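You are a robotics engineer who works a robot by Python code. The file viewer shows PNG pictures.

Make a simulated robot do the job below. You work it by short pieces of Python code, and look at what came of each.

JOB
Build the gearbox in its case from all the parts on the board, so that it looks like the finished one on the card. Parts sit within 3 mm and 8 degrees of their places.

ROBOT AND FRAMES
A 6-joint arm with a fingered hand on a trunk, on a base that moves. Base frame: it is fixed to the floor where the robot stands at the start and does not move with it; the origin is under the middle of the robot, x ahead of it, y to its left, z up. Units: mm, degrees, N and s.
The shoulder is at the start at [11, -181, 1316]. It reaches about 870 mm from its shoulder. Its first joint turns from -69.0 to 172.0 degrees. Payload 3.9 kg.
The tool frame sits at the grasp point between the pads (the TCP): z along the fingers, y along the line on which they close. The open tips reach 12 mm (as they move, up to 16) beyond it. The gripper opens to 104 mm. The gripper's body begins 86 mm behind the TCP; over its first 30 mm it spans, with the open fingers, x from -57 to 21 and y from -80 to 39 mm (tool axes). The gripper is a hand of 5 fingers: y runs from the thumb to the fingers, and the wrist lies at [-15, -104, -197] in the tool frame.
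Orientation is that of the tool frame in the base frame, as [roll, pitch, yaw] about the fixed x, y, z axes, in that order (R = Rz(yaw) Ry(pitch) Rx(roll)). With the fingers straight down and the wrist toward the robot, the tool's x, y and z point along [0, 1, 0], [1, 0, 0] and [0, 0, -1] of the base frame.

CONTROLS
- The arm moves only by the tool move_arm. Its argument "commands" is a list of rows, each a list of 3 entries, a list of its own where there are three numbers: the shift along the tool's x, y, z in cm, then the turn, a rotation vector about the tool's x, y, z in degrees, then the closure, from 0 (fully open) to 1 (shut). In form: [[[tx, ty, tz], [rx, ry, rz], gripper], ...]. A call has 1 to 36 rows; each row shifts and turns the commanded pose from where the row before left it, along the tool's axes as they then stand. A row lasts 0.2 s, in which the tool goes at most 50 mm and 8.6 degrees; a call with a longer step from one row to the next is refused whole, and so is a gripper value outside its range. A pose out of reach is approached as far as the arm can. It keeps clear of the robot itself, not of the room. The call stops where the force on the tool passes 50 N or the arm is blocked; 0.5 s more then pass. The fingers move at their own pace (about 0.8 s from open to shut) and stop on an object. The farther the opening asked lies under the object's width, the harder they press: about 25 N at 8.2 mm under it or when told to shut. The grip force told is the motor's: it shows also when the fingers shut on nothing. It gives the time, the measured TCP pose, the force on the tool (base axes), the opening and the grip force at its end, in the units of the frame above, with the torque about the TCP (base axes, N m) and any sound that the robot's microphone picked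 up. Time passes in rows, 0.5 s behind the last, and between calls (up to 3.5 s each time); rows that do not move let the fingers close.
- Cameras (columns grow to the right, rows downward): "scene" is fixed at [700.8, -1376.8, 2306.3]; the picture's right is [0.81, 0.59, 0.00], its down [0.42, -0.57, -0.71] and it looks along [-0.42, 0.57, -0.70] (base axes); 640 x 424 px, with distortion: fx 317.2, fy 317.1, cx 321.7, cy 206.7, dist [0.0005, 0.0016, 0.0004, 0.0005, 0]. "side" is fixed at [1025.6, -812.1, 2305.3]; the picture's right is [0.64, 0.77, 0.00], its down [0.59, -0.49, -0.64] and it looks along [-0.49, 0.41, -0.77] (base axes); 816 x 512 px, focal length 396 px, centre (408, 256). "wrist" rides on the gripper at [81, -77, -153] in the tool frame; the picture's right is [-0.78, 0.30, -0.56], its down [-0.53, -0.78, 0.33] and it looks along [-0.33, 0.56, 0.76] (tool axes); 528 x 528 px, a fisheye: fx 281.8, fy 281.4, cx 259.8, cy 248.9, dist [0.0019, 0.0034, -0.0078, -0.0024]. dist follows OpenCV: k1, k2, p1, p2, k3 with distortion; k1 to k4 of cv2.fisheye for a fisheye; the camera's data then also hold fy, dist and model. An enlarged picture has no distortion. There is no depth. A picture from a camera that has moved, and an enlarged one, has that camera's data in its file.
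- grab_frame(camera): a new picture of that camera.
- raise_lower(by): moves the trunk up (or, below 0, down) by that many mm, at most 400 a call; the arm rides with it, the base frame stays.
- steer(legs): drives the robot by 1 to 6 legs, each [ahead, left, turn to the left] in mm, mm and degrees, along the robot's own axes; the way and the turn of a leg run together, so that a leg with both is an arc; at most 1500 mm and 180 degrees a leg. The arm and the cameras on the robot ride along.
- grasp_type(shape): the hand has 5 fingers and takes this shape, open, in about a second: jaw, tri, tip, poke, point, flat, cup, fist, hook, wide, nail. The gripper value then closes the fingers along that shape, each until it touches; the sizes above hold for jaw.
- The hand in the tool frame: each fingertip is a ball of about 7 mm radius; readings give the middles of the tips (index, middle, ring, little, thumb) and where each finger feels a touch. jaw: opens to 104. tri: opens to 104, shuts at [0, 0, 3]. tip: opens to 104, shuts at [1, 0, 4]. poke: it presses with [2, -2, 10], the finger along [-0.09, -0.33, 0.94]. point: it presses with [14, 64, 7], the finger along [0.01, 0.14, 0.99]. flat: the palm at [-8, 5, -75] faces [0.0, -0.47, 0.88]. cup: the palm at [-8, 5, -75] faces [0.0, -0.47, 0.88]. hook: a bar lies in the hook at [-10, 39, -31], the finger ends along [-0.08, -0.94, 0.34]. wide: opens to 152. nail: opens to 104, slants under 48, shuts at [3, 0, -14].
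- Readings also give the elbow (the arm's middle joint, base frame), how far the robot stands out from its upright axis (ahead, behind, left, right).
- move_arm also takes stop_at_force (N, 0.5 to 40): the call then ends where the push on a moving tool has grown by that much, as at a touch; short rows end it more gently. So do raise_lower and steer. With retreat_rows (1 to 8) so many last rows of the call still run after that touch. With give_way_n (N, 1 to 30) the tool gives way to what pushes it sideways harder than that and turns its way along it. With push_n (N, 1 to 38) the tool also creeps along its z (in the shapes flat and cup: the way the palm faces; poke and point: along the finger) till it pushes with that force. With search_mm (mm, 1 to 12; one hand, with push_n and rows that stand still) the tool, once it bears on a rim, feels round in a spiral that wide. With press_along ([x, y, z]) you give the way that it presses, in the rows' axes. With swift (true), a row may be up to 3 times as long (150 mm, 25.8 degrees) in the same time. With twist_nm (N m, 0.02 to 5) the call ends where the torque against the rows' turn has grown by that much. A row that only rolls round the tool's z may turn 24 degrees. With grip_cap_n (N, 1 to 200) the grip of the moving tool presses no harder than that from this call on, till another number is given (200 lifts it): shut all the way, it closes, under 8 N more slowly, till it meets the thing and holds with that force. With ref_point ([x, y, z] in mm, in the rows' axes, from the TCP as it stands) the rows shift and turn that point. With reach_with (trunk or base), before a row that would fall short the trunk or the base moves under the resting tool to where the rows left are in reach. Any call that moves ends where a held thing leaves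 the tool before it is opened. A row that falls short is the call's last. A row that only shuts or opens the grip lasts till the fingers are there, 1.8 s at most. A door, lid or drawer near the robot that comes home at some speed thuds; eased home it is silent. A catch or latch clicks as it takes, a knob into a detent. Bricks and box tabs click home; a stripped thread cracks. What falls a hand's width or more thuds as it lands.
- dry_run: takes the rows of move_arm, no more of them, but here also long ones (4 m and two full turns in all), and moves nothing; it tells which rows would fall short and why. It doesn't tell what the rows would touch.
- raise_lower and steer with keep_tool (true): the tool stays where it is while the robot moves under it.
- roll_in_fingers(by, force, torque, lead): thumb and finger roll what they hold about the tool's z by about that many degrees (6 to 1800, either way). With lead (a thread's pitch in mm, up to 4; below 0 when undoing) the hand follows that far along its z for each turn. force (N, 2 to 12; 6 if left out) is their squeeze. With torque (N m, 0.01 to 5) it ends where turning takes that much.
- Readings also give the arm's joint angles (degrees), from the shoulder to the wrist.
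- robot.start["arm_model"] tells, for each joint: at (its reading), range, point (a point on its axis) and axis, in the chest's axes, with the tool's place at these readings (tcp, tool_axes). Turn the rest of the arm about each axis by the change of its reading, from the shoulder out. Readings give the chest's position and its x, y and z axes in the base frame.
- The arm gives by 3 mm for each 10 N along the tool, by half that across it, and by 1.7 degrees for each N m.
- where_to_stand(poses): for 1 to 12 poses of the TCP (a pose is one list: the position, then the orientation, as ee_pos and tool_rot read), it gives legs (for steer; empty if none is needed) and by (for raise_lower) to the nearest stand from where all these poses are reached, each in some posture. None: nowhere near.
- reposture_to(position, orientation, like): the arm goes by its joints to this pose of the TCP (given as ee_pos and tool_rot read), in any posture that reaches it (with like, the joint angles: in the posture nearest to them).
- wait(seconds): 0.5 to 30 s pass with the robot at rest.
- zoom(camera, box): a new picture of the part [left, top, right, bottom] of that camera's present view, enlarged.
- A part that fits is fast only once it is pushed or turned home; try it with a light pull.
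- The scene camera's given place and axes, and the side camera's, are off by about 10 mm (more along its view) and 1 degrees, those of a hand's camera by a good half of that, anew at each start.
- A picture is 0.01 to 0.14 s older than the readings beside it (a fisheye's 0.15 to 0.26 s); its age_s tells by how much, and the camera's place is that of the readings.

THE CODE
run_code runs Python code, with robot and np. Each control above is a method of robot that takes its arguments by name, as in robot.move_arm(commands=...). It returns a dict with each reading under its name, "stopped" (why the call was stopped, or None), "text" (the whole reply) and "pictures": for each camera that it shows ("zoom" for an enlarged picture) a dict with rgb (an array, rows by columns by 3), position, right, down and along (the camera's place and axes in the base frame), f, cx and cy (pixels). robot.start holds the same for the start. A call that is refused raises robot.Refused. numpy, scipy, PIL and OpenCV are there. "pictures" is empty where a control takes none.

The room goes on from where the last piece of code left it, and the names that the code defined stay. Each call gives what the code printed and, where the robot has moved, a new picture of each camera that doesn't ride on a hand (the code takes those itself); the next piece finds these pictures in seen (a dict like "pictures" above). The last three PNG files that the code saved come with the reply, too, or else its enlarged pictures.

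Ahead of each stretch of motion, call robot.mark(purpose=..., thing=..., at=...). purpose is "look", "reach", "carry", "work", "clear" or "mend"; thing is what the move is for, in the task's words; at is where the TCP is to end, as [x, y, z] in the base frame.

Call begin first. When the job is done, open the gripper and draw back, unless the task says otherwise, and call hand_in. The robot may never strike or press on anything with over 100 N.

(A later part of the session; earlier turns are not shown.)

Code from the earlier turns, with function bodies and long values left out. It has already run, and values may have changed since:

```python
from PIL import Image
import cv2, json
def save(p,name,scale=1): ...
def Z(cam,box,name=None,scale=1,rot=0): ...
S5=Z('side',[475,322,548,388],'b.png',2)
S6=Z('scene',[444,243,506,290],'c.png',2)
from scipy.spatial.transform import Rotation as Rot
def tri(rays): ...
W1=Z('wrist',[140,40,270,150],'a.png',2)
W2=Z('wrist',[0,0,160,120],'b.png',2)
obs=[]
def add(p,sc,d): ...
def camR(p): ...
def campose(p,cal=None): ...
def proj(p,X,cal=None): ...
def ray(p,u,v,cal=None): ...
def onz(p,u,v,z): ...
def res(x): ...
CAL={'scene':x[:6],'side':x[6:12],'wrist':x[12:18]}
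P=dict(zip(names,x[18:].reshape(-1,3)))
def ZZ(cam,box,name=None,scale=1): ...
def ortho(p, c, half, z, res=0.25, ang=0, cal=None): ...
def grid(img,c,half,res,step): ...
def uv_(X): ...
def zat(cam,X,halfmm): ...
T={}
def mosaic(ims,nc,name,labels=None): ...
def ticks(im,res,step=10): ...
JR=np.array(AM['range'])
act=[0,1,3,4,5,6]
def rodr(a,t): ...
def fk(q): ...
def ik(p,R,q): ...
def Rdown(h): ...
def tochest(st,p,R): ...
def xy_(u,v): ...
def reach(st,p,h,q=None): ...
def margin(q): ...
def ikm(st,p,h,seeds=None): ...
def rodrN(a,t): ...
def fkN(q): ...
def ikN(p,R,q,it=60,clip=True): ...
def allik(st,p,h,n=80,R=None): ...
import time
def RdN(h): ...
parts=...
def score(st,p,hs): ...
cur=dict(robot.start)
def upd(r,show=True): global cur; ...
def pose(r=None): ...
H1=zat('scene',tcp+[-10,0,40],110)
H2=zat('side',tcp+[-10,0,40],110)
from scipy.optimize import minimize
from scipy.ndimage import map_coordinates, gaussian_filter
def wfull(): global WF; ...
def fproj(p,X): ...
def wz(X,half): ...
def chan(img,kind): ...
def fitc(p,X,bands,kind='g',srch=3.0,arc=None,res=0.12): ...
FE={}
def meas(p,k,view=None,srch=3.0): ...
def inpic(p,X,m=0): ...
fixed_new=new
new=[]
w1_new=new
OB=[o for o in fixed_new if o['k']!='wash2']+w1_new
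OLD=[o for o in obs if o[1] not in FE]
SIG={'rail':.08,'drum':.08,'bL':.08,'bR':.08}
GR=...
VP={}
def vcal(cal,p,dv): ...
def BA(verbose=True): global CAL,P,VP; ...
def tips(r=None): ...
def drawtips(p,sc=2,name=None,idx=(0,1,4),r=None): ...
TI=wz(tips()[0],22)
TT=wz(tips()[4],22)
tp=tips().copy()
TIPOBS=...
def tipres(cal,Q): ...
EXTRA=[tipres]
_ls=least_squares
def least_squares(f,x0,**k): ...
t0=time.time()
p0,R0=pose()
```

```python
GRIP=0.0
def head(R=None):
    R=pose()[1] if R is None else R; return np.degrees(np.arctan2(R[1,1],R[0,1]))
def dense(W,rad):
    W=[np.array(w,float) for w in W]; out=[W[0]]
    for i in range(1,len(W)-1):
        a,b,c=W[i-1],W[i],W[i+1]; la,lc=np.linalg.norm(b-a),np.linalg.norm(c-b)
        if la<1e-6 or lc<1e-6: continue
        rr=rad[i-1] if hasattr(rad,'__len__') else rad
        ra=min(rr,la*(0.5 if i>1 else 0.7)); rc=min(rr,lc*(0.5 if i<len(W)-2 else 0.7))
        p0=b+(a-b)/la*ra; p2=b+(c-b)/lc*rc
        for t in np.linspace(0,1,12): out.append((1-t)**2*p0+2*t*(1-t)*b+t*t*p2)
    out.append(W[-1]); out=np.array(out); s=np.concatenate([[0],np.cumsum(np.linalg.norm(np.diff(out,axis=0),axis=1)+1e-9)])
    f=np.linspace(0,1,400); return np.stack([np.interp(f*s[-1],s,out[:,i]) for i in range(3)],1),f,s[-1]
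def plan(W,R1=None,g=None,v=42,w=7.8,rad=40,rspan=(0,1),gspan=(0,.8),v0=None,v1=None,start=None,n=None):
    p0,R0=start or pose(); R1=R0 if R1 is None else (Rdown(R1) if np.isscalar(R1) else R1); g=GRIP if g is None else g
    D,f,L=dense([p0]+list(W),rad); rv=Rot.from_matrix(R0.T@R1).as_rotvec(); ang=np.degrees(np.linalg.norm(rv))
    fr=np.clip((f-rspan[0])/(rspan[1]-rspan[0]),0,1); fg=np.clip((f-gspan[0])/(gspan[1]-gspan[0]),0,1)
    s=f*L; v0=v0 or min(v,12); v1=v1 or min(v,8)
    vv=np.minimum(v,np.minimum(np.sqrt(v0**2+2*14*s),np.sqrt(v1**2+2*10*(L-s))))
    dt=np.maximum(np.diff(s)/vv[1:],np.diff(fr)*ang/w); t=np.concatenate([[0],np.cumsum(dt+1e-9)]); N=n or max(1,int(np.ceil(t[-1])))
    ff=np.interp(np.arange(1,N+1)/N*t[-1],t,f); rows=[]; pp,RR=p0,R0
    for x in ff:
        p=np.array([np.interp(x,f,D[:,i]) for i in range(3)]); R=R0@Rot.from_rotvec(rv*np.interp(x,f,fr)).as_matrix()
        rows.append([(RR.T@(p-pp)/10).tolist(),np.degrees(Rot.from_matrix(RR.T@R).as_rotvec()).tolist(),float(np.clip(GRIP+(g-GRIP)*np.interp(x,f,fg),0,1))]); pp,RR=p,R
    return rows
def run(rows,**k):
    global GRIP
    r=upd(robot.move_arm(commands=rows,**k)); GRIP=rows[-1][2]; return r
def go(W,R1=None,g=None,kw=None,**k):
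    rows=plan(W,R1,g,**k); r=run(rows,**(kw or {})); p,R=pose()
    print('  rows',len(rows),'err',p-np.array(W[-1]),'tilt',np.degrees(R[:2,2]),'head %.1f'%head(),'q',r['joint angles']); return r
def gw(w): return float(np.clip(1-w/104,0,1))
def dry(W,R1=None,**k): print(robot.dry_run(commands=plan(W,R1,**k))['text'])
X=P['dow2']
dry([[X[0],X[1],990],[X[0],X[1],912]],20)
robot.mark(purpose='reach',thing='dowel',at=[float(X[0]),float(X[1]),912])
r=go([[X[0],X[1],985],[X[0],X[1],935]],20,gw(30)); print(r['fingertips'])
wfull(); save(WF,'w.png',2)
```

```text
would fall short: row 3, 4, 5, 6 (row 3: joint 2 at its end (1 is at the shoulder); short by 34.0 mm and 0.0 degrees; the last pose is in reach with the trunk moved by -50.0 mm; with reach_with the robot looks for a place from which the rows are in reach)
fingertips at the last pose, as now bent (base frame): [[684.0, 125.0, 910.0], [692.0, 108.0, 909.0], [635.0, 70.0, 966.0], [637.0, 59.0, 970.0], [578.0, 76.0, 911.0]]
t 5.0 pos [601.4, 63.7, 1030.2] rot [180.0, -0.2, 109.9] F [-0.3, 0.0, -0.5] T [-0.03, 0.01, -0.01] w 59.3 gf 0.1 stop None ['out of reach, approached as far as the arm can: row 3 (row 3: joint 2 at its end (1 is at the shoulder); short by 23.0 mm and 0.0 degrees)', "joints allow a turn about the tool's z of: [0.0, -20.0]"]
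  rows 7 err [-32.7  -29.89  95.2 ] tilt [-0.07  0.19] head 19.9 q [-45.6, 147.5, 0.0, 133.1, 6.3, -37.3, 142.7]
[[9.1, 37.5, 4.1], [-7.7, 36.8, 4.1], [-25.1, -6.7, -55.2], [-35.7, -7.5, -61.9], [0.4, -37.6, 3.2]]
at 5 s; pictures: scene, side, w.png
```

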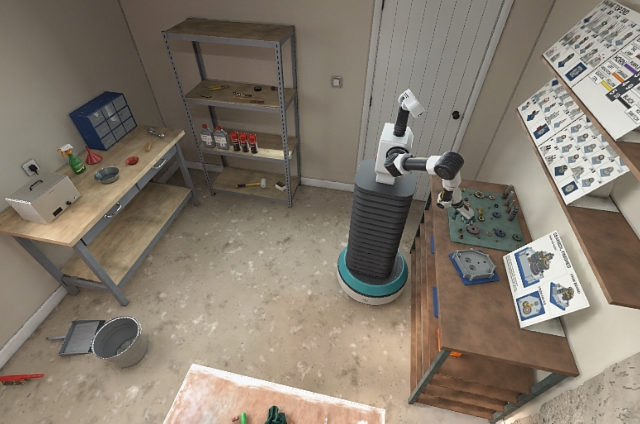

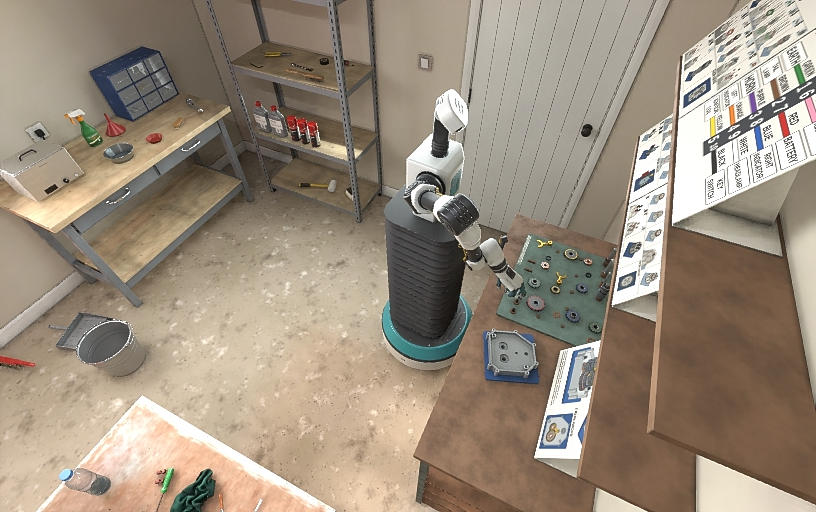

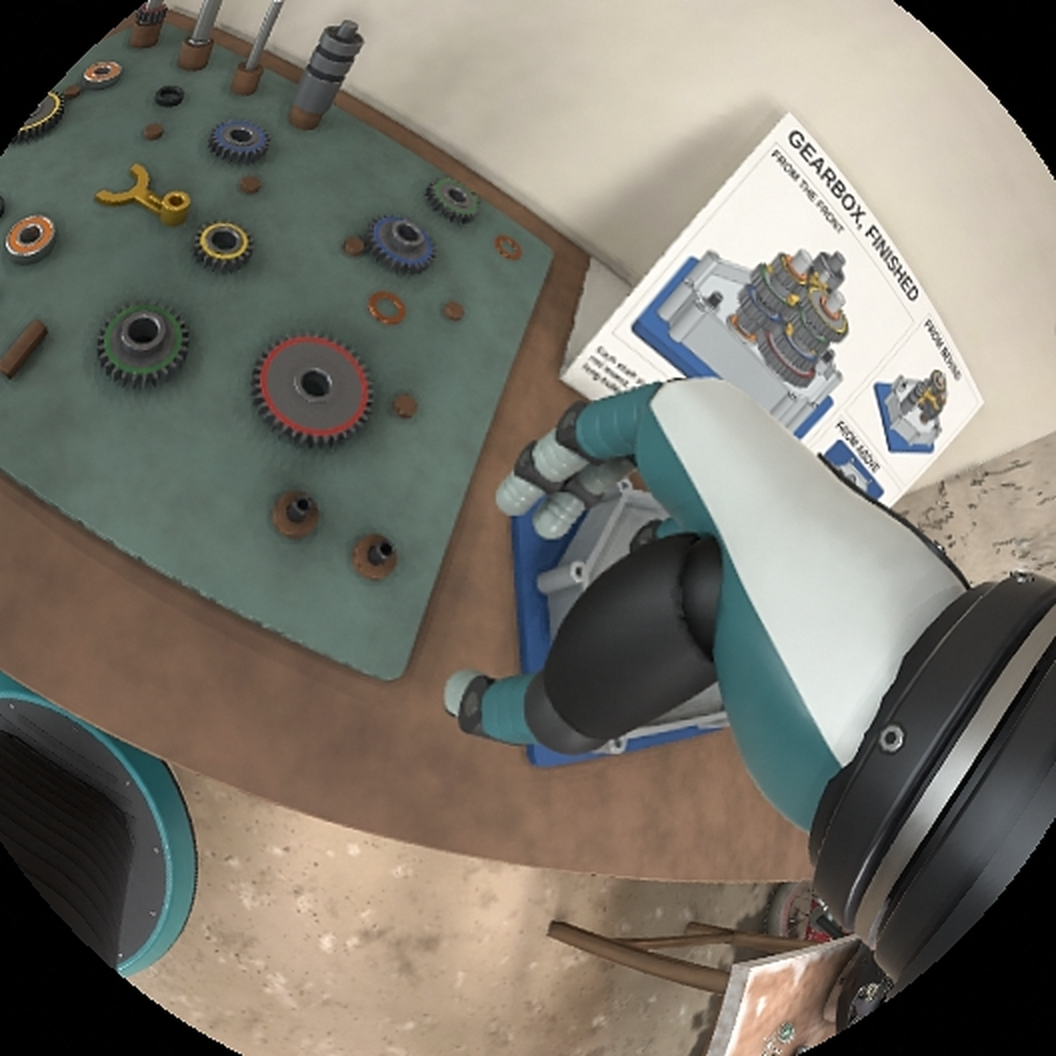

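```python
def stnow():
    x,y,h=cur['robot x, y, heading']; return (x,y,h,cur['chest position'][2]-1316.5)
st=stnow(); X=P['dow2']
for z in (1000,912):
    print(z,[np.round(q).tolist() for q in allik(st,[X[0],X[1],z],20)])
qa=np.array(cur['joint angles']); qb=[q for q in allik(st,[X[0],X[1],1000],20) if q[1]<85 and q[5]<0][0]
_,_,c,Rb=tochest(st,X,np.eye(3))
for t in np.linspace(0,1,9):
    p,R,ps,_=fk(qa+(qb-qa)*t); print(round(t,2),np.round(Rb@p+c),np.round(Rb@ps[2]+c),np.round(Rb@ps[4]+c))
```

```text
1000 [[15.0, -14.0, 0.0, 119.0, -13.0, -97.0, -7.0], [15.0, 20.0, 0.0, 118.0, -162.0, 95.0, -171.0]]
912 [[7.0, -12.0, 0.0, 111.0, -10.0, -81.0, -4.0]]
0.0 [ 605.   63. 1035.] [ 478. -155. 1491.] [ 510.   14. 1231.]
0.12 [ 675.    9. 1094.] [ 438. -260. 1457.] [ 531.  -40. 1258.]
0.25 [ 716.  -62. 1133.] [ 389. -335. 1387.] [ 538.  -90. 1266.]
0.38 [ 729. -131. 1140.] [ 343. -367. 1290.] [ 537. -127. 1255.]
0.5 [ 723. -175. 1114.] [ 310. -352. 1184.] [ 535. -142. 1230.]
0.62 [ 706. -176. 1065.] [ 293. -290. 1088.] [ 534. -131. 1201.]
0.75 [ 686. -126. 1015.] [ 290. -193. 1021.] [ 538.  -92. 1179.]
0.88 [664. -30. 987.] [293. -74. 995.] [ 542.  -31. 1175.]
1.0 [ 634.   94. 1000.] [ 292.   49. 1014.] [ 541.   44. 1197.]
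at 5 s; pictures: none, as the robot has not moved
```

```python
A1=ZZ('side',[340,80,520,380],'a.png',2); A2=ZZ('scene',[320,90,470,320],'b.png',2)
print(robot.where_to_stand(poses=[[float(X[0]),float(X[1]),912,180,0,110]])['text'])
print(robot.where_to_stand(poses=[[*map(float,P['d1'][:2]),940,180,0,110]])['text'])
print(robot.where_to_stand(poses=[[*map(float,P['bR'][:2]),930,180,0,136],[*map(float,P['bL'][:2]),1040,180,0,136]])['text'])
for k in ['d1','d2','bL','bR','red','dow1']:
    for z in (930,1030):
        print(k,z,[np.round(q[act]).astype(int).tolist() for q in allik(st,[P[k][0],P[k][1],z],35) if q[5]<0])
```

```text
legs: [[-75.0, 0.0, 0.0]]
by: 0.0
legs: []
by: 0.0
legs: []
by: -100.0
d1 930 [[-1, 38, 114, 41, -71, 0], [-60, 132, 93, -86, -11, -154]]
d1 1030 [[-34, 108, 122, 43, -23, 59], [3, 52, 123, 51, -76, 12]]
d2 930 [[35, 26, 69, 37, -71, -25]]
d2 1030 [[40, 29, 78, 38, -84, -19]]
bL 930 [[10, 33, 103, 40, -74, -8], [-65, 143, 82, -108, -15, -121]]
bL 1030 [[-43, 121, 109, 34, -7, 77], [16, 41, 111, 47, -84, 1], [-45, 144, 97, -157, -6, -71]]
bR 930 [[15, 36, 92, 46, -71, -14]]
bR 1030 [[21, 43, 101, 51, -82, -6], [-46, 126, 103, 66, -1, 48], [-49, 141, 87, -162, -13, -68]]
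red 930 [[20, -18, 96, -9, -80, -16]]
red 1030 [[29, -21, 103, -12, -96, -16]]
dow1 930 [[9, -18, 113, -7, -86, -20]]
dow1 1030 [[20, -21, 120, -11, -104, -21]]
at 5 s; pictures: scene, side, a.png, b.png
```

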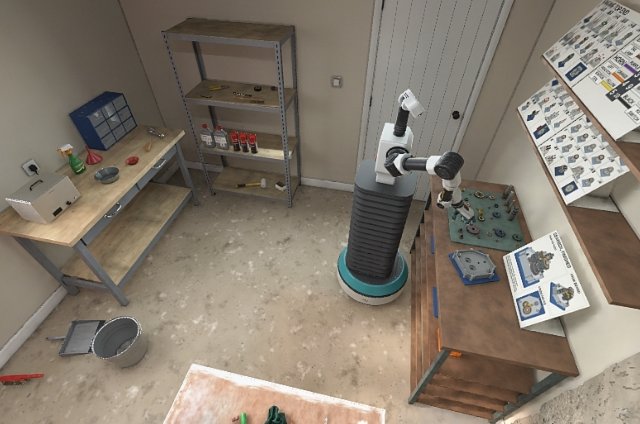

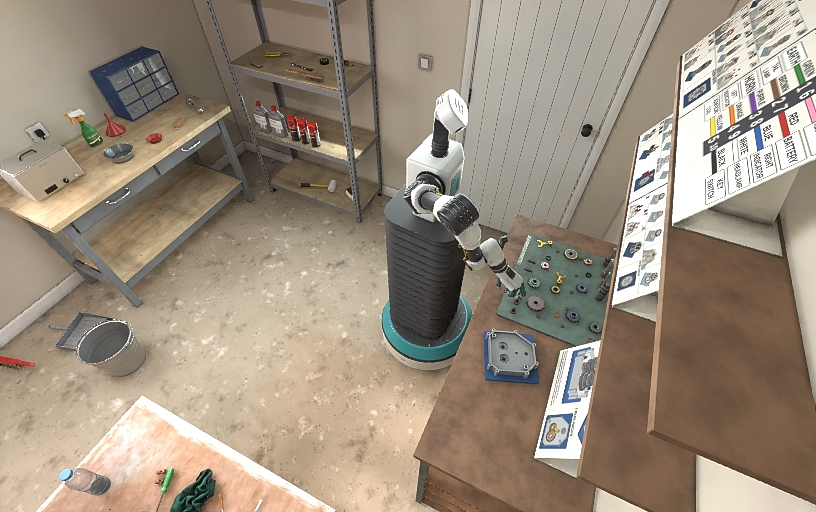

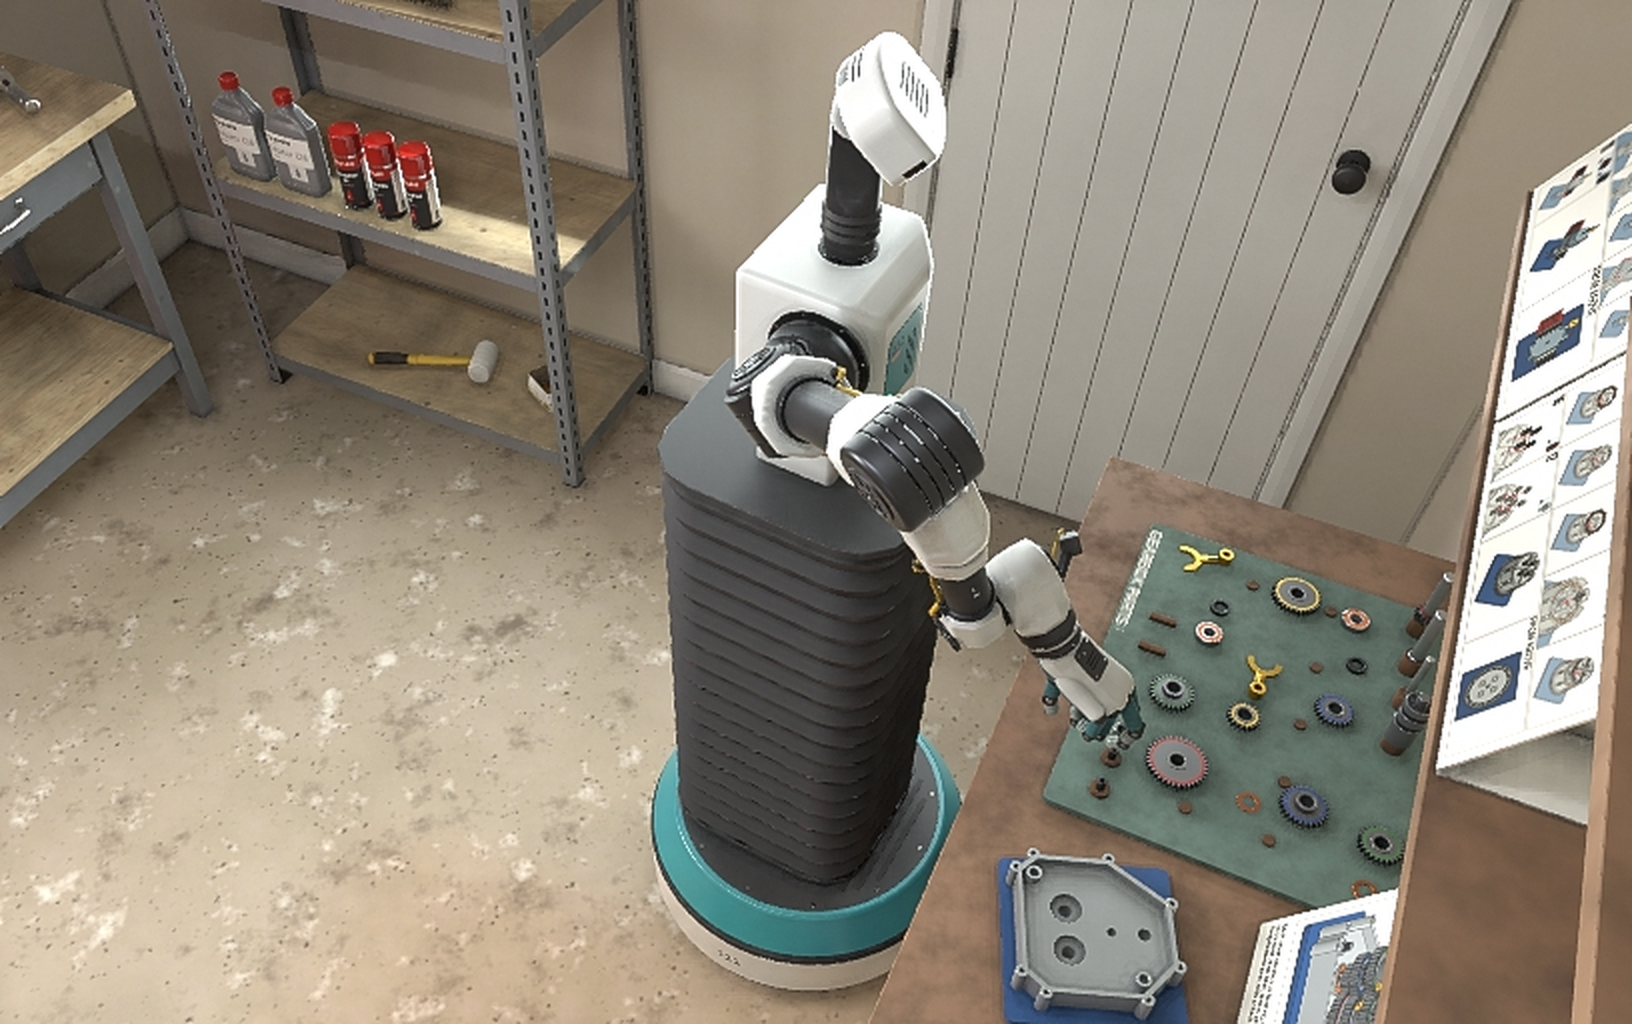

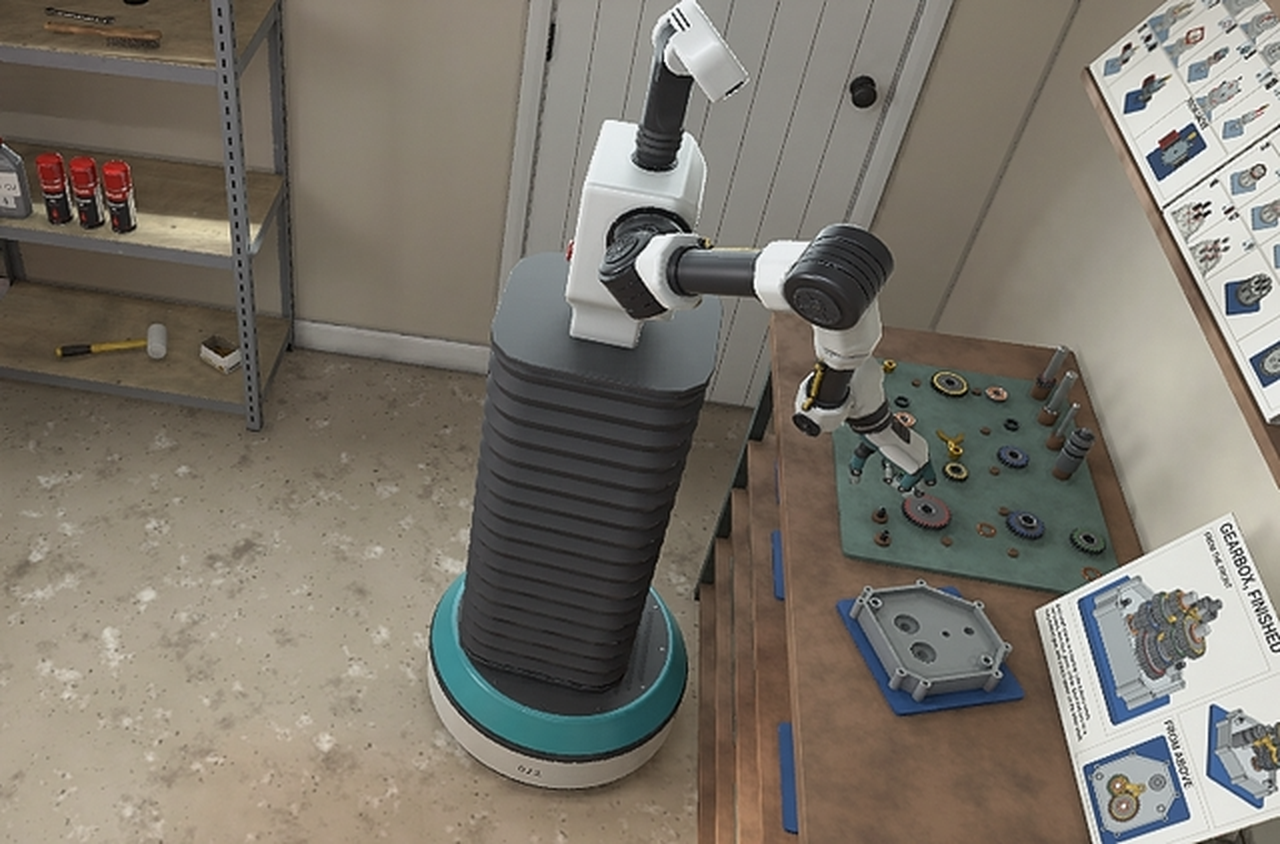

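```python
pc_=np.array(cur['chest position']); Rc_=np.array(cur['chest axes']).T
for a,b in [((668,470),(496,345)),((880,552),(690,392))]:
    Y,e=tri([ray(A1,a[0]/2,a[1]/2),ray(A2,b[0]/2,b[1]/2)]); print((Y-pc_)@Rc_.T,(Y-pc_)@Rc_,e)
def wts(p,h):
    r=robot.where_to_stand(poses=[[float(p[0]),float(p[1]),float(p[2]),180,0,90+float(h)]]); return r['legs'],r['by']
t0=time.time()
for k,z,h in [('bR',930,46),('bL',1040,46),('bL',930,46),('bR',1040,46),('bR',930,16),('bR',1040,16),('d2',940,20),('bL',960,-30),('bL',960,-60),('bL',960,91)]:
    p=[P[k][0],P[k][1],z]; S=[q for q in allik(st,p,h) if q[5]<0 and q[1]<90]
    print(k,z,h,wts(p,h),[(np.round(q[act]).astype(int).tolist(),np.round(fk(q)[2][2]).tolist()) for q in S],round(time.time()-t0))
```

```text
[ -55.19 -189.48 -247.48] [-161.25 -111.91 -248.34] [np.float64(10.98261521605738), np.float64(10.982615216057647)]
[ 186.05    7.02 -247.88] [ 149.86 -115.66 -245.5 ] [np.float64(2.162767622888187), np.float64(2.162767622888196)]
bR 930 46 ([], -100.0) [([18, 38, 89, 54, -74, -27], [149.0, -381.0, -237.0])] 0
bL 1040 46 ([], 0.0) [([19, 44, 109, 57, -85, -9], [143.0, -408.0, -213.0])] 0
bL 930 46 ([], 0.0) [([12, 36, 100, 50, -75, -20], [124.0, -371.0, -255.0])] 1
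bR 1040 46 ([], 0.0) [([24, 45, 98, 60, -84, -17], [163.0, -412.0, -199.0])] 1
bR 930 16 ([], 0.0) [([13, 32, 96, 28, -72, 7], [134.0, -351.0, -265.0])] 1
bR 1040 16 ([], 0.0) [([21, 38, 106, 35, -86, 13], [159.0, -384.0, -230.0])] 1
d2 940 20 ([], -200.0) [([32, 24, 74, 25, -71, -7], [226.0, -311.0, -239.0])] 1
bL 960 -30 ([], 0.0) [([18, 10, 100, -17, -93, 44], [167.0, -238.0, -299.0])] 2
bL 960 -60 ([], 0.0) [([25, 5, 88, -32, -102, 68], [207.0, -206.0, -284.0])] 2
bL 960 91 ([], -200.0) [([30, 35, 81, 69, -100, -66], [200.0, -369.0, -218.0])] 2
at 5 s; pictures: scene, side
```

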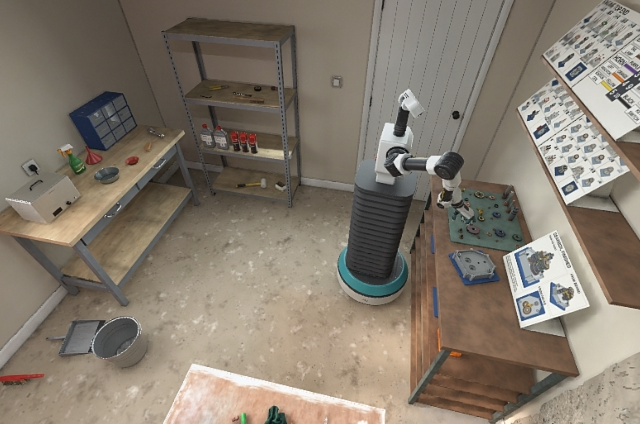

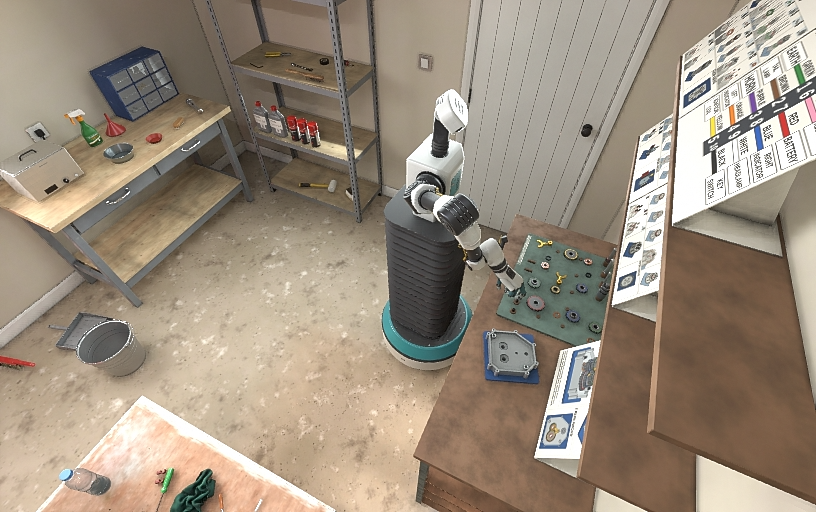

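```python
def dry1(p,h):
    p0,R0=pose(); R1=Rdown(h)
    t=robot.dry_run(commands=[[(R0.T@(np.array(p)-p0)/10).tolist(),np.degrees(Rot.from_matrix(R0.T@R1).as_rotvec()).tolist(),GRIP]])['text']; return t.split('\n')[0]
for k,z,h in [('bR',930,46),('bR',930,16),('d2',940,20),('d2',1000,20),('d1',940,20),('bL',960,-60),('red',905,0),('dow2',912,20)]:
    p=[P[k][0],P[k][1],z]; print(k,z,h,dry1(p,h),[np.round(q[act]).astype(int).tolist() for q in allik(st,p,h,200)])
```

```text
bR 930 46 would fall short: row 1 (row 1: the arm can't take that pose from this posture; short by 123.0 mm and 13.0 degrees; another posture of the arm reaches the last pose; with reach_with the robot looks for a place from which the rows are in reach) [[20, 45, 66, -112, 66, 132], [18, 38, 89, 54, -74, -27]]
bR 930 16 would fall short: row 1 (row 1: joint 6 at its end (1 is at the shoulder); short by 30.0 mm and 0.0 degrees; another posture of the arm reaches the last pose; with reach_with the robot looks for a place from which the rows are in reach) [[13, 32, 96, 28, -72, 7]]
d2 940 20 would fall short: row 1 (row 1: joint 6 at its end (1 is at the shoulder); short by 105.0 mm and 0.0 degrees; another posture of the arm reaches the last pose; with reach_with the robot looks for a place from which the rows are in reach) [[32, 24, 74, 25, -71, -7], [33, 36, 60, -139, 63, 161]]
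d2 1000 20 would fall short: row 1 (row 1: the arm can't take that pose from this posture; short by 82.0 mm and 0.0 degrees; another posture of the arm reaches the last pose; with reach_with the robot looks for a place from which the rows are in reach) [[36, 38, 66, -139, 71, 164], [35, 25, 80, 26, -79, -4]]
d1 940 20 every row is in reach [[-1, 33, 117, 26, -76, 14], [-59, 122, 109, -13, -22, 135], [0, 54, 102, -132, 61, -169]]
bL 960 -60 would fall short: row 1 (row 1: joint 2 at its end (1 is at the shoulder); short by 173.0 mm and 72.0 degrees; another posture of the arm reaches the last pose; with reach_with the robot looks for a place from which the rows are in reach) [[25, 5, 88, -32, -102, 68]]
red 905 0 would fall short: row 1 (row 1: joint 2 at its end (1 is at the shoulder); short by 194.0 mm and 20.0 degrees; another posture of the arm reaches the last pose; with reach_with the robot looks for a place from which the rows are in reach) [[17, -8, 98, 160, 80, -163]]
dow2 912 20 would fall short: row 1 (row 1: joint 2 at its end (1 is at the shoulder); short by 125.0 mm and 0.0 degrees; the last pose is in reach with the trunk moved by -50.0 mm; with reach_with the robot looks for a place from which the rows are in reach) [[7, -12, 111, -10, -81, -4]]
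at 5 s; pictures: scene, side
```

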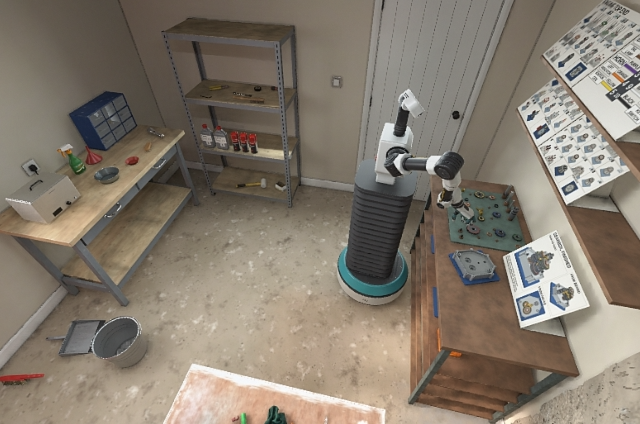

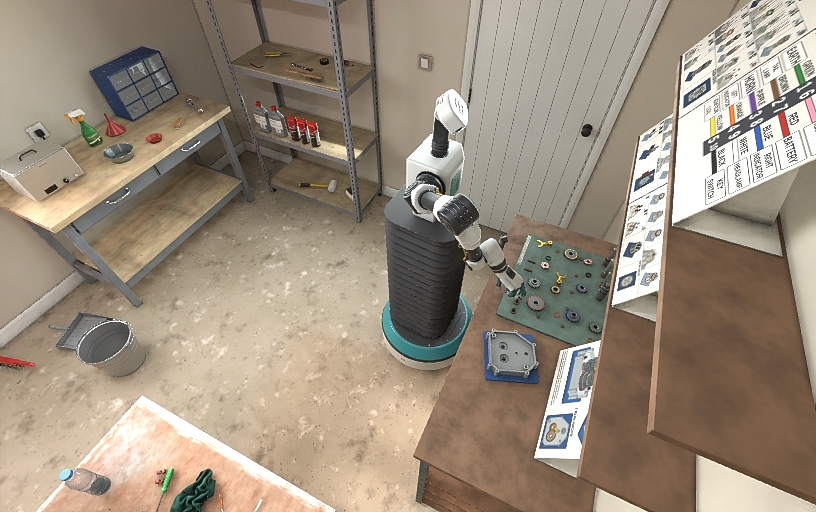

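```python
def marginN(q):
    pp,RR,ps,ax=fkN(q); m=np.minimum(q[:,act]-JR[act,0],JR[act,1]-q[:,act]).min(1)
    m=np.minimum(m,np.minimum(np.minimum(72-q[:,1],-q[:,5]-15),q[:,3]-15))
    cl=1e9
    for a,b in ((1,2),(2,4)):
        for t in (.4,.7,1.):
            e=ps[:,a]*(1-t)+ps[:,b]*t; d=np.stack([np.maximum(np.abs(e[:,0])-125,0),np.maximum(np.abs(e[:,1])-95,0)],1)
            cl=np.minimum(cl,np.hypot(np.maximum(np.linalg.norm(d,axis=1)-45,0),np.maximum(e[:,2]+246,0)))
    return np.minimum(m,(cl-80)/2)
def feasN(hds,ps,hs,dz=0,xy=None):
    xy=xy or cur['robot x, y, heading'][:2]; A=[];B=[]
    for hd,p,h in zip(hds,ps,hs):
        pc,Rc,_,_=tochest((xy[0],xy[1],hd,dz),p,Rdown(h)); A.append(pc);B.append(Rc)
    q,e=ikN(np.array(A),np.array(B),np.tile(np.array([20,25,0,90,15,-75,0.]),(len(A),1)),30)
    return np.where(e<1,marginN(q),-99),q
def table(p,zs,hds=range(-10,101,5),hs=range(-100,131,10),thr=4):
    I=[(hd,z,h) for hd in hds for z in zs for h in hs]
    m,q=feasN([i[0] for i in I],[[p[0],p[1],i[1]] for i in I],[i[2] for i in I]); m=m.reshape(len(hds),len(zs),len(hs)).min(1); s=''
    for hd,row in zip(hds,m):
        ok=[h for h,x in zip(hs,row) if x>thr]
        if ok: s+=' %d:[%d,%d]%s'%(hd,ok[0],ok[-1],'' if len(ok)==(ok[-1]-ok[0])//10+1 else '*')
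    return s
for k in ['d1','d2','bL','bR','rail','drum']: print(k,table(P[k],[935,1040]))
for k in parts: print(k,table(P[k],[900,970] if k not in('shI','shO','railT','drumT') else [990,1045]))
```

```text
d1  0:[60,60] 5:[50,70] 10:[20,80] 15:[0,90] 20:[-20,100] 25:[-20,110]* 30:[-20,120]*
d2  -5:[-30,20] 0:[-40,30] 5:[-50,40] 10:[-60,50] 15:[-70,60] 20:[-80,70] 25:[-90,80] 30:[-80,80] 35:[-60,90]* 40:[-50,100]* 45:[-50,-50]
bL  -10:[40,80] -5:[50,80] 0:[-90,80]* 5:[-80,80]* 10:[20,80] 15:[0,80] 20:[-20,90] 25:[-40,100] 30:[-30,110]* 35:[-30,120]*
bR  -10:[-20,60] -5:[-80,70]* 0:[-90,80]* 5:[-100,80]* 10:[-80,80]* 15:[-70,90]* 20:[-60,90] 25:[-50,100] 30:[-40,100]* 35:[-40,110]*
rail  -10:[10,50] -5:[-10,60] 0:[-80,70]* 5:[-80,80]* 10:[-90,90]* 15:[-80,90]* 20:[-70,90] 25:[-60,90] 30:[-40,100] 35:[-40,110]* 40:[-40,120]*
drum  -10:[20,40] -5:[0,50] 0:[-60,60] 5:[-70,70] 10:[-80,80]* 15:[-90,80]* 20:[-80,90] 25:[-70,100] 30:[-60,100] 35:[-40,100]* 40:[-40,110]* 45:[-40,120]*
red  10:[100,110] 15:[110,110] 30:[100,110] 35:[70,110] 40:[50,120] 45:[30,130] 50:[10,130] 55:[-20,130]* 60:[-10,10] 65:[-10,-10]
yelL  40:[100,100] 45:[80,110] 50:[80,120] 55:[90,130] 60:[-30,130]* 65:[-40,130]* 70:[-40,130]* 75:[-30,130]* 80:[-20,130]* 85:[-10,130] 90:[0,130]* 95:[10,40] 100:[10,10]
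yelS  20:[90,110] 25:[90,120] 30:[100,130] 35:[100,130] 40:[-60,130]* 45:[80,130] 50:[60,130] 55:[40,130] 60:[10,130] 65:[-20,130]* 70:[-10,30] 75:[0,10]
bluS  30:[40,60] 35:[0,80] 40:[-10,90] 45:[-20,100] 50:[-30,110] 55:[-40,110] 60:[-50,120] 65:[-60,130] 70:[-50,130] 75:[-30,130] 80:[-20,130]* 85:[-20,0] 90:[-30,-20]
bluH  15:[30,40] 20:[0,60] 25:[-20,70] 30:[-30,80] 35:[-40,90] 40:[-50,90] 45:[-60,100] 50:[-60,110] 55:[-70,120] 60:[-50,120] 65:[-40,130]* 70:[-30,130]* 75:[-40,-30]
grnS  45:[0,40] 50:[-10,50] 55:[-20,60] 60:[-30,70] 65:[-40,80] 70:[-50,80] 75:[-50,0] 80:[-60,-30] 85:[-60,-50] 90:[-70,-70]
grnH  45:[90,120] 50:[70,130] 55:[50,130] 60:[40,130]* 65:[20,50] 70:[0,30] 75:[10,10]
brg1  55:[120,130] 60:[90,130] 65:[70,130] 70:[50,130] 75:[40,130]* 80:[10,50] 85:[20,30] 90:[10,10]
brg2  50:[30,80] 55:[10,90] 60:[0,100] 65:[-10,110] 70:[-20,120] 75:[-30,120] 80:[-30,130] 85:[-40,130] 90:[-30,130] 95:[-20,40] 100:[-10,10]
sp1  60:[130,130] 65:[100,130] 70:[80,130] 75:[60,130] 80:[40,130] 85:[10,60] 90:[20,40] 95:[20,20]
sp2  40:[40,60] 45:[20,70] 50:[0,90] 55:[-10,100] 60:[-20,100] 65:[-30,110] 70:[-30,120] 75:[-40,130] 80:[-50,130] 85:[-30,130]* 90:[-20,30] 95:[-20,0] 100:[-30,-30]
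wash1  10:[60,70] 15:[40,80] 20:[60,90] 25:[-50,100]* 30:[-60,110]* 35:[-70,120]* 40:[-70,130]* 45:[-60,130]* 50:[-50,130] 55:[-40,130] 60:[-30,130]* 65:[-20,0] 70:[-30,-30]
wash2  45:[-10,40] 50:[-20,50] 55:[-30,60] 60:[-40,70] 65:[-50,70] 70:[-50,0] 75:[-60,-20] 80:[-60,-50] 85:[-70,-70]
fork1  70:[130,130] 75:[100,130] 80:[80,130] 85:[60,130] 90:[40,130] 95:[20,70] 100:[30,40]
fork2  20:[110,110] 25:[90,110] 30:[90,120] 35:[100,130] 40:[100,130] 45:[-60,130]* 50:[80,130] 55:[60,130] 60:[40,130] 65:[20,130] 70:[-10,130]* 75:[0,30] 80:[0,10] 85:[-10,-10]
dow1  30:[70,110] 35:[50,120] 40:[40,130] 45:[20,130]* 50:[10,30] 55:[-10,10] 60:[-10,-10]
dow2  25:[60,100] 30:[40,110] 35:[30,130] 40:[10,130]* 45:[-10,130]* 50:[-20,0] 55:[-20,-20]
shI  65:[30,70] 70:[10,80] 75:[0,90] 80:[-10,100] 85:[-20,110] 90:[-20,110] 95:[-30,120]* 100:[-40,20]
shO  55:[20,70] 60:[10,80] 65:[0,90] 70:[-10,100] 75:[-20,110] 80:[-30,110] 85:[-40,120] 90:[-50,120]* 95:[-30,130]* 100:[-20,-20]
railT  45:[40,40] 50:[10,70] 55:[0,80] 60:[-10,90] 65:[-20,100] 70:[-30,100] 75:[-40,110] 80:[-40,120] 85:[-50,120]* 90:[-30,0] 95:[-20,-20]
drumT  40:[20,50] 45:[0,70] 50:[-10,80] 55:[-20,90] 60:[-30,90] 65:[-40,100] 70:[-40,110] 75:[-50,110] 80:[-60,120]* 85:[-30,0] 90:[-30,-30]
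at 5 s; pictures: none, as the robot has not moved
```

```python
hs=list(range(-30,121,10))
for k,z in(('d1',940),('d1',975),('d2',940),('dow2',912),('dow2',1000),('dow1',912)):
    m,q=feasN([30]*len(hs),[[P[k][0],P[k][1],z]]*len(hs),hs); print(k,z,np.round(m).astype(int))
X=P['dow2']; m,q=feasN([30],[[X[0],X[1],1000]],[65]); print(m,q)
robot.mark(purpose='reach',thing='dowel',at=[float(X[0]),float(X[1]),912])
upd(robot.steer(legs=[[0,0,10]])); print(cur['robot x, y, heading'])
try:
    upd(robot.reposture_to(position=[float(X[0]),float(X[1]),1000],orientation=[180,0,90+65],like=q[0].tolist())); print(cur['joint angles'],cur['elbow'])
except robot.Refused as e: print('refused',e)
```

```text
d1 940 [ 19  24  22  21   8 -99 -99 -99 -99 -99 -40  -6   2   8  14  16]
d1 975 [ 13  19  17 -99 -99 -99 -99 -99 -99 -99 -99 -99  -8   2   9  14]
d2 940 [ 33  37  40  36  33  31  29  28  27  28  29  27 -99 -99 -99 -99]
dow2 912 [-40 -40 -40 -37 -26 -14  -4   6  17  25  28  30  26  21  14   7]
dow2 1000 [-40 -40 -40 -40 -27 -12   1  15  15  17  19  22  21  15   9   2]
dow1 912 [-40 -40 -40 -40 -40 -40 -37 -23 -12  -3   5  11  15  16  11   5]
[17.9] [[  6.72  31.71   0.   126.1   47.95 -89.91  -9.86]]
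t 6.3 pos [600.4, 144.9, 1029.7] rot [-180.0, -0.2, 120.1] F [-0.2, -0.1, 0.7] T [-0.03, 0.02, 0.0] w 59.5 gf 0.0 stop None []
[136.9, 103.1, 30.2]
t 11.4 pos [633.9, 94.2, 999.8] rot [180.0, 0.1, 154.8] F [-0.3, -0.2, 0.1] T [0.0, -0.03, -0.01] w 59.5 gf 0.1 stop None []
[8.1, 31.0, 0.0, 126.2, 47.3, -91.3, -9.9] [380.1, -162.2, 1038.7]
at 11 s; pictures: scene, side
```

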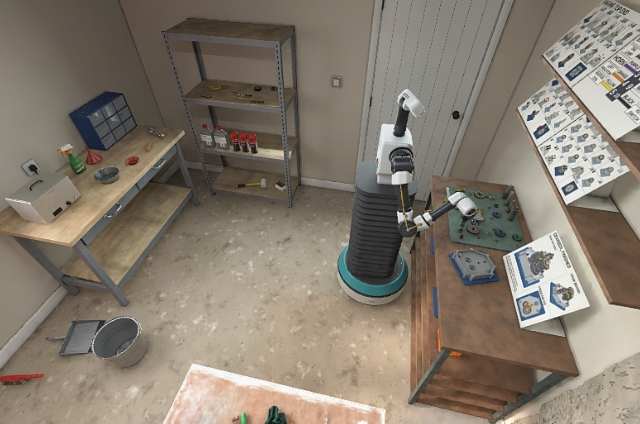

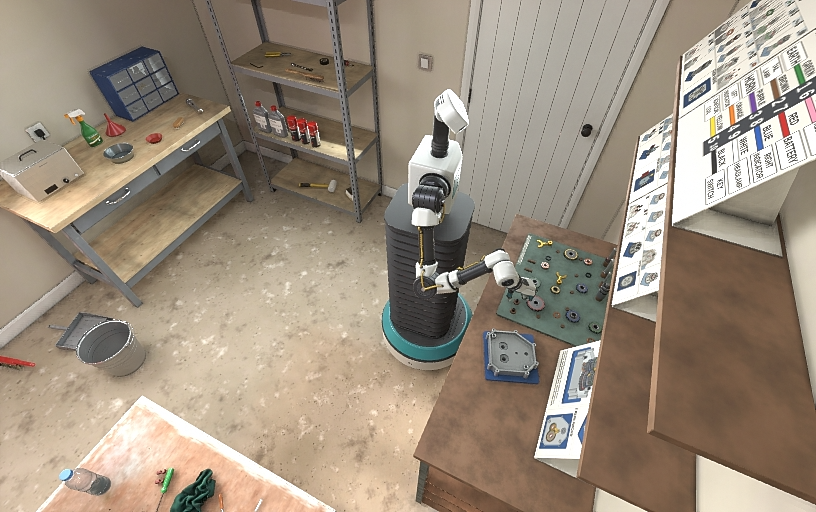

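```python
VIEW=1
def calview(keys,name='a.png',srch=2.5):
    global VIEW,NEW
    wfull(); VIEW+=1; NEW=[]
    for k in keys:
        p=wz(P[k],FE[k][0][-1][1]+10)
        if p is not None and inpic(p,P[k],10): NEW.append(meas(p,k,VIEW,srch=srch))
    mosaic([o['vis'] for o in NEW],8,name,['%s %.1f %.0f'%(o['k'],o['r'],o['s']) for o in NEW])
    print('; '.join('%s %.2f %.2f'%(o['k'],*(o['Y']-P[o['k']])[:2]) for o in NEW))
calview(['red','yelL','yelS','bluS','bluH','grnS','grnH','brg1','brg2','wash1','wash2','fork1','fork2','dow1','dow2']); save(WF,'w.png',1.5)
```

```text
red -3.85 0.21; yelL -2.63 -1.02; yelS -3.37 -0.30; bluS -3.58 -0.69; bluH -3.98 -0.73; grnS 0.45 -2.99; grnH -3.17 -0.05; brg1 -2.76 -0.45; brg2 -2.84 -0.85; wash1 0.29 1.35; wash2 0.88 0.15; fork1 -1.96 -0.83; fork2 -3.24 -0.41; dow1 -3.69 0.44; dow2 -2.31 0.77
at 11 s; pictures: a.png, w.png
```

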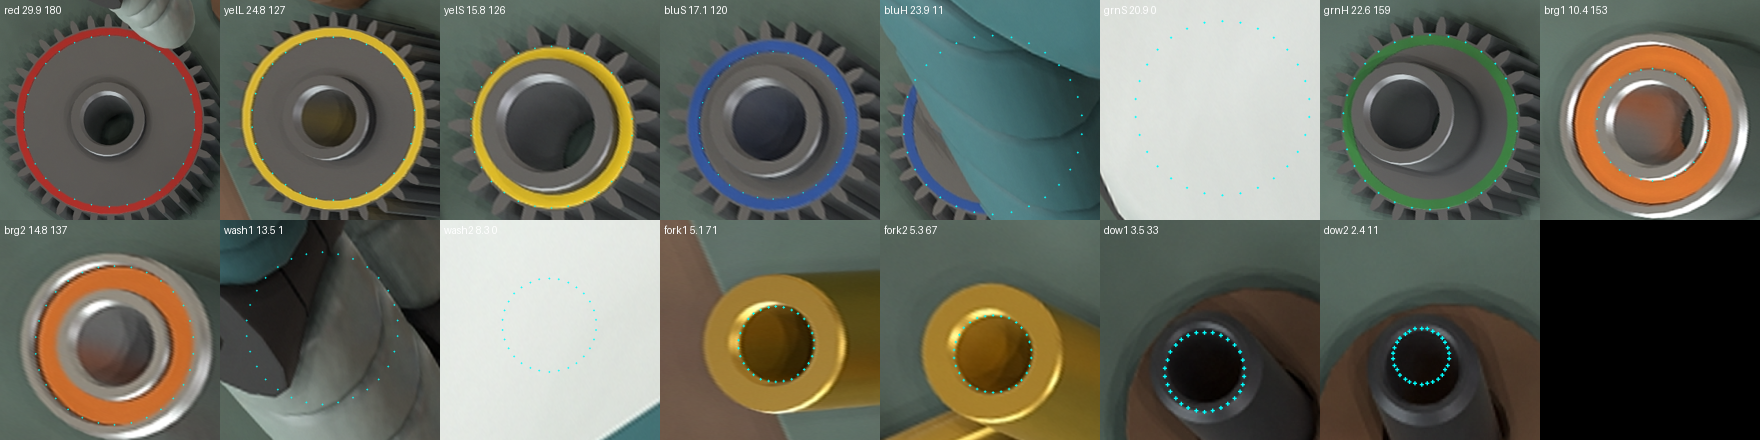

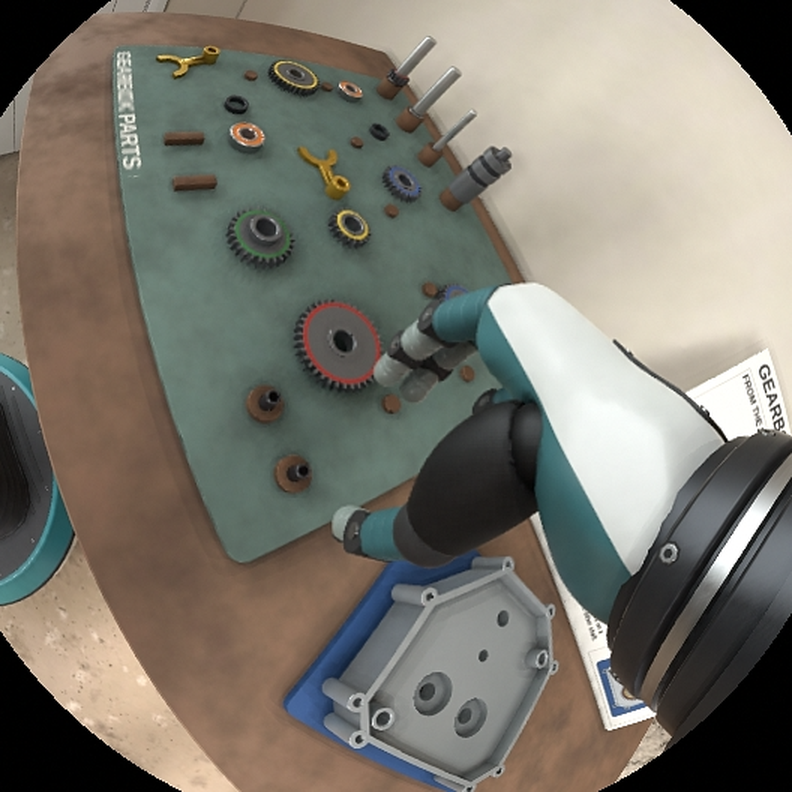

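```python
VIEW-=1
calview(['red','yelL','yelS','bluS','grnH','brg1','brg2','fork1','fork2','dow1','dow2','bL','bR','rail','drum','d1','d2','e2','e1'],srch=5)
OB+=NEW; CAL0=dict(CAL); P0=dict(P)
tcp=pose()[0]; H3=zat('scene',tcp,80); H4=zat('side',tcp,80)
mosaic([drawtips(H3,1.4,idx=range(5)),drawtips(H4,1.2,idx=range(5))],2,'b.png')
s=BA(); print(tipres(CAL,P))
```

```text
red -3.85 0.21; yelL -2.63 -1.02; yelS -3.37 -0.30; bluS -3.57 -0.68; grnH -3.17 -0.04; brg1 -2.76 -0.45; brg2 -2.84 -0.85; fork1 -1.96 -0.83; fork2 -3.24 -0.40; dow1 -3.69 0.44; dow2 -3.90 0.66; bL -4.91 1.73; bR -5.06 1.80; rail -5.06 1.37; drum -5.14 1.08; d1 -4.61 1.86; d2 -5.02 1.08; e2 -4.50 1.05; e1 -3.99 1.90
{'scene': array([-4.39,  2.92,  5.08,  0.86, -0.02, -1.  ]), 'side': array([ 3.77, -0.21,  6.28,  0.31,  0.25, -0.18]), 'wrist': array([ 2.65,  1.78, -0.42, -0.33,  0.34, -0.35])} rms 0.6879573625621639 sd wrist [0.33 0.27 0.44 0.05 0.04 0.06]
{0: array([-0.03, -0.05,  0.27, -0.07,  0.05,  0.06]), 1: array([-1.02, -0.05, -0.47,  0.02, -0.  , -0.01]), 2: array([ 1.8 ,  0.11,  0.06,  0.03, -0.02, -0.04])}
big []
[-0.48  0.35 -0.89  0.43  0.01 -2.32  1.7   0.44  2.15  0.21 -0.18 -1.3   0.61 -0.01  0.75 -0.98  2.15  0.72]
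at 11 s; pictures: a.png, b.png
```

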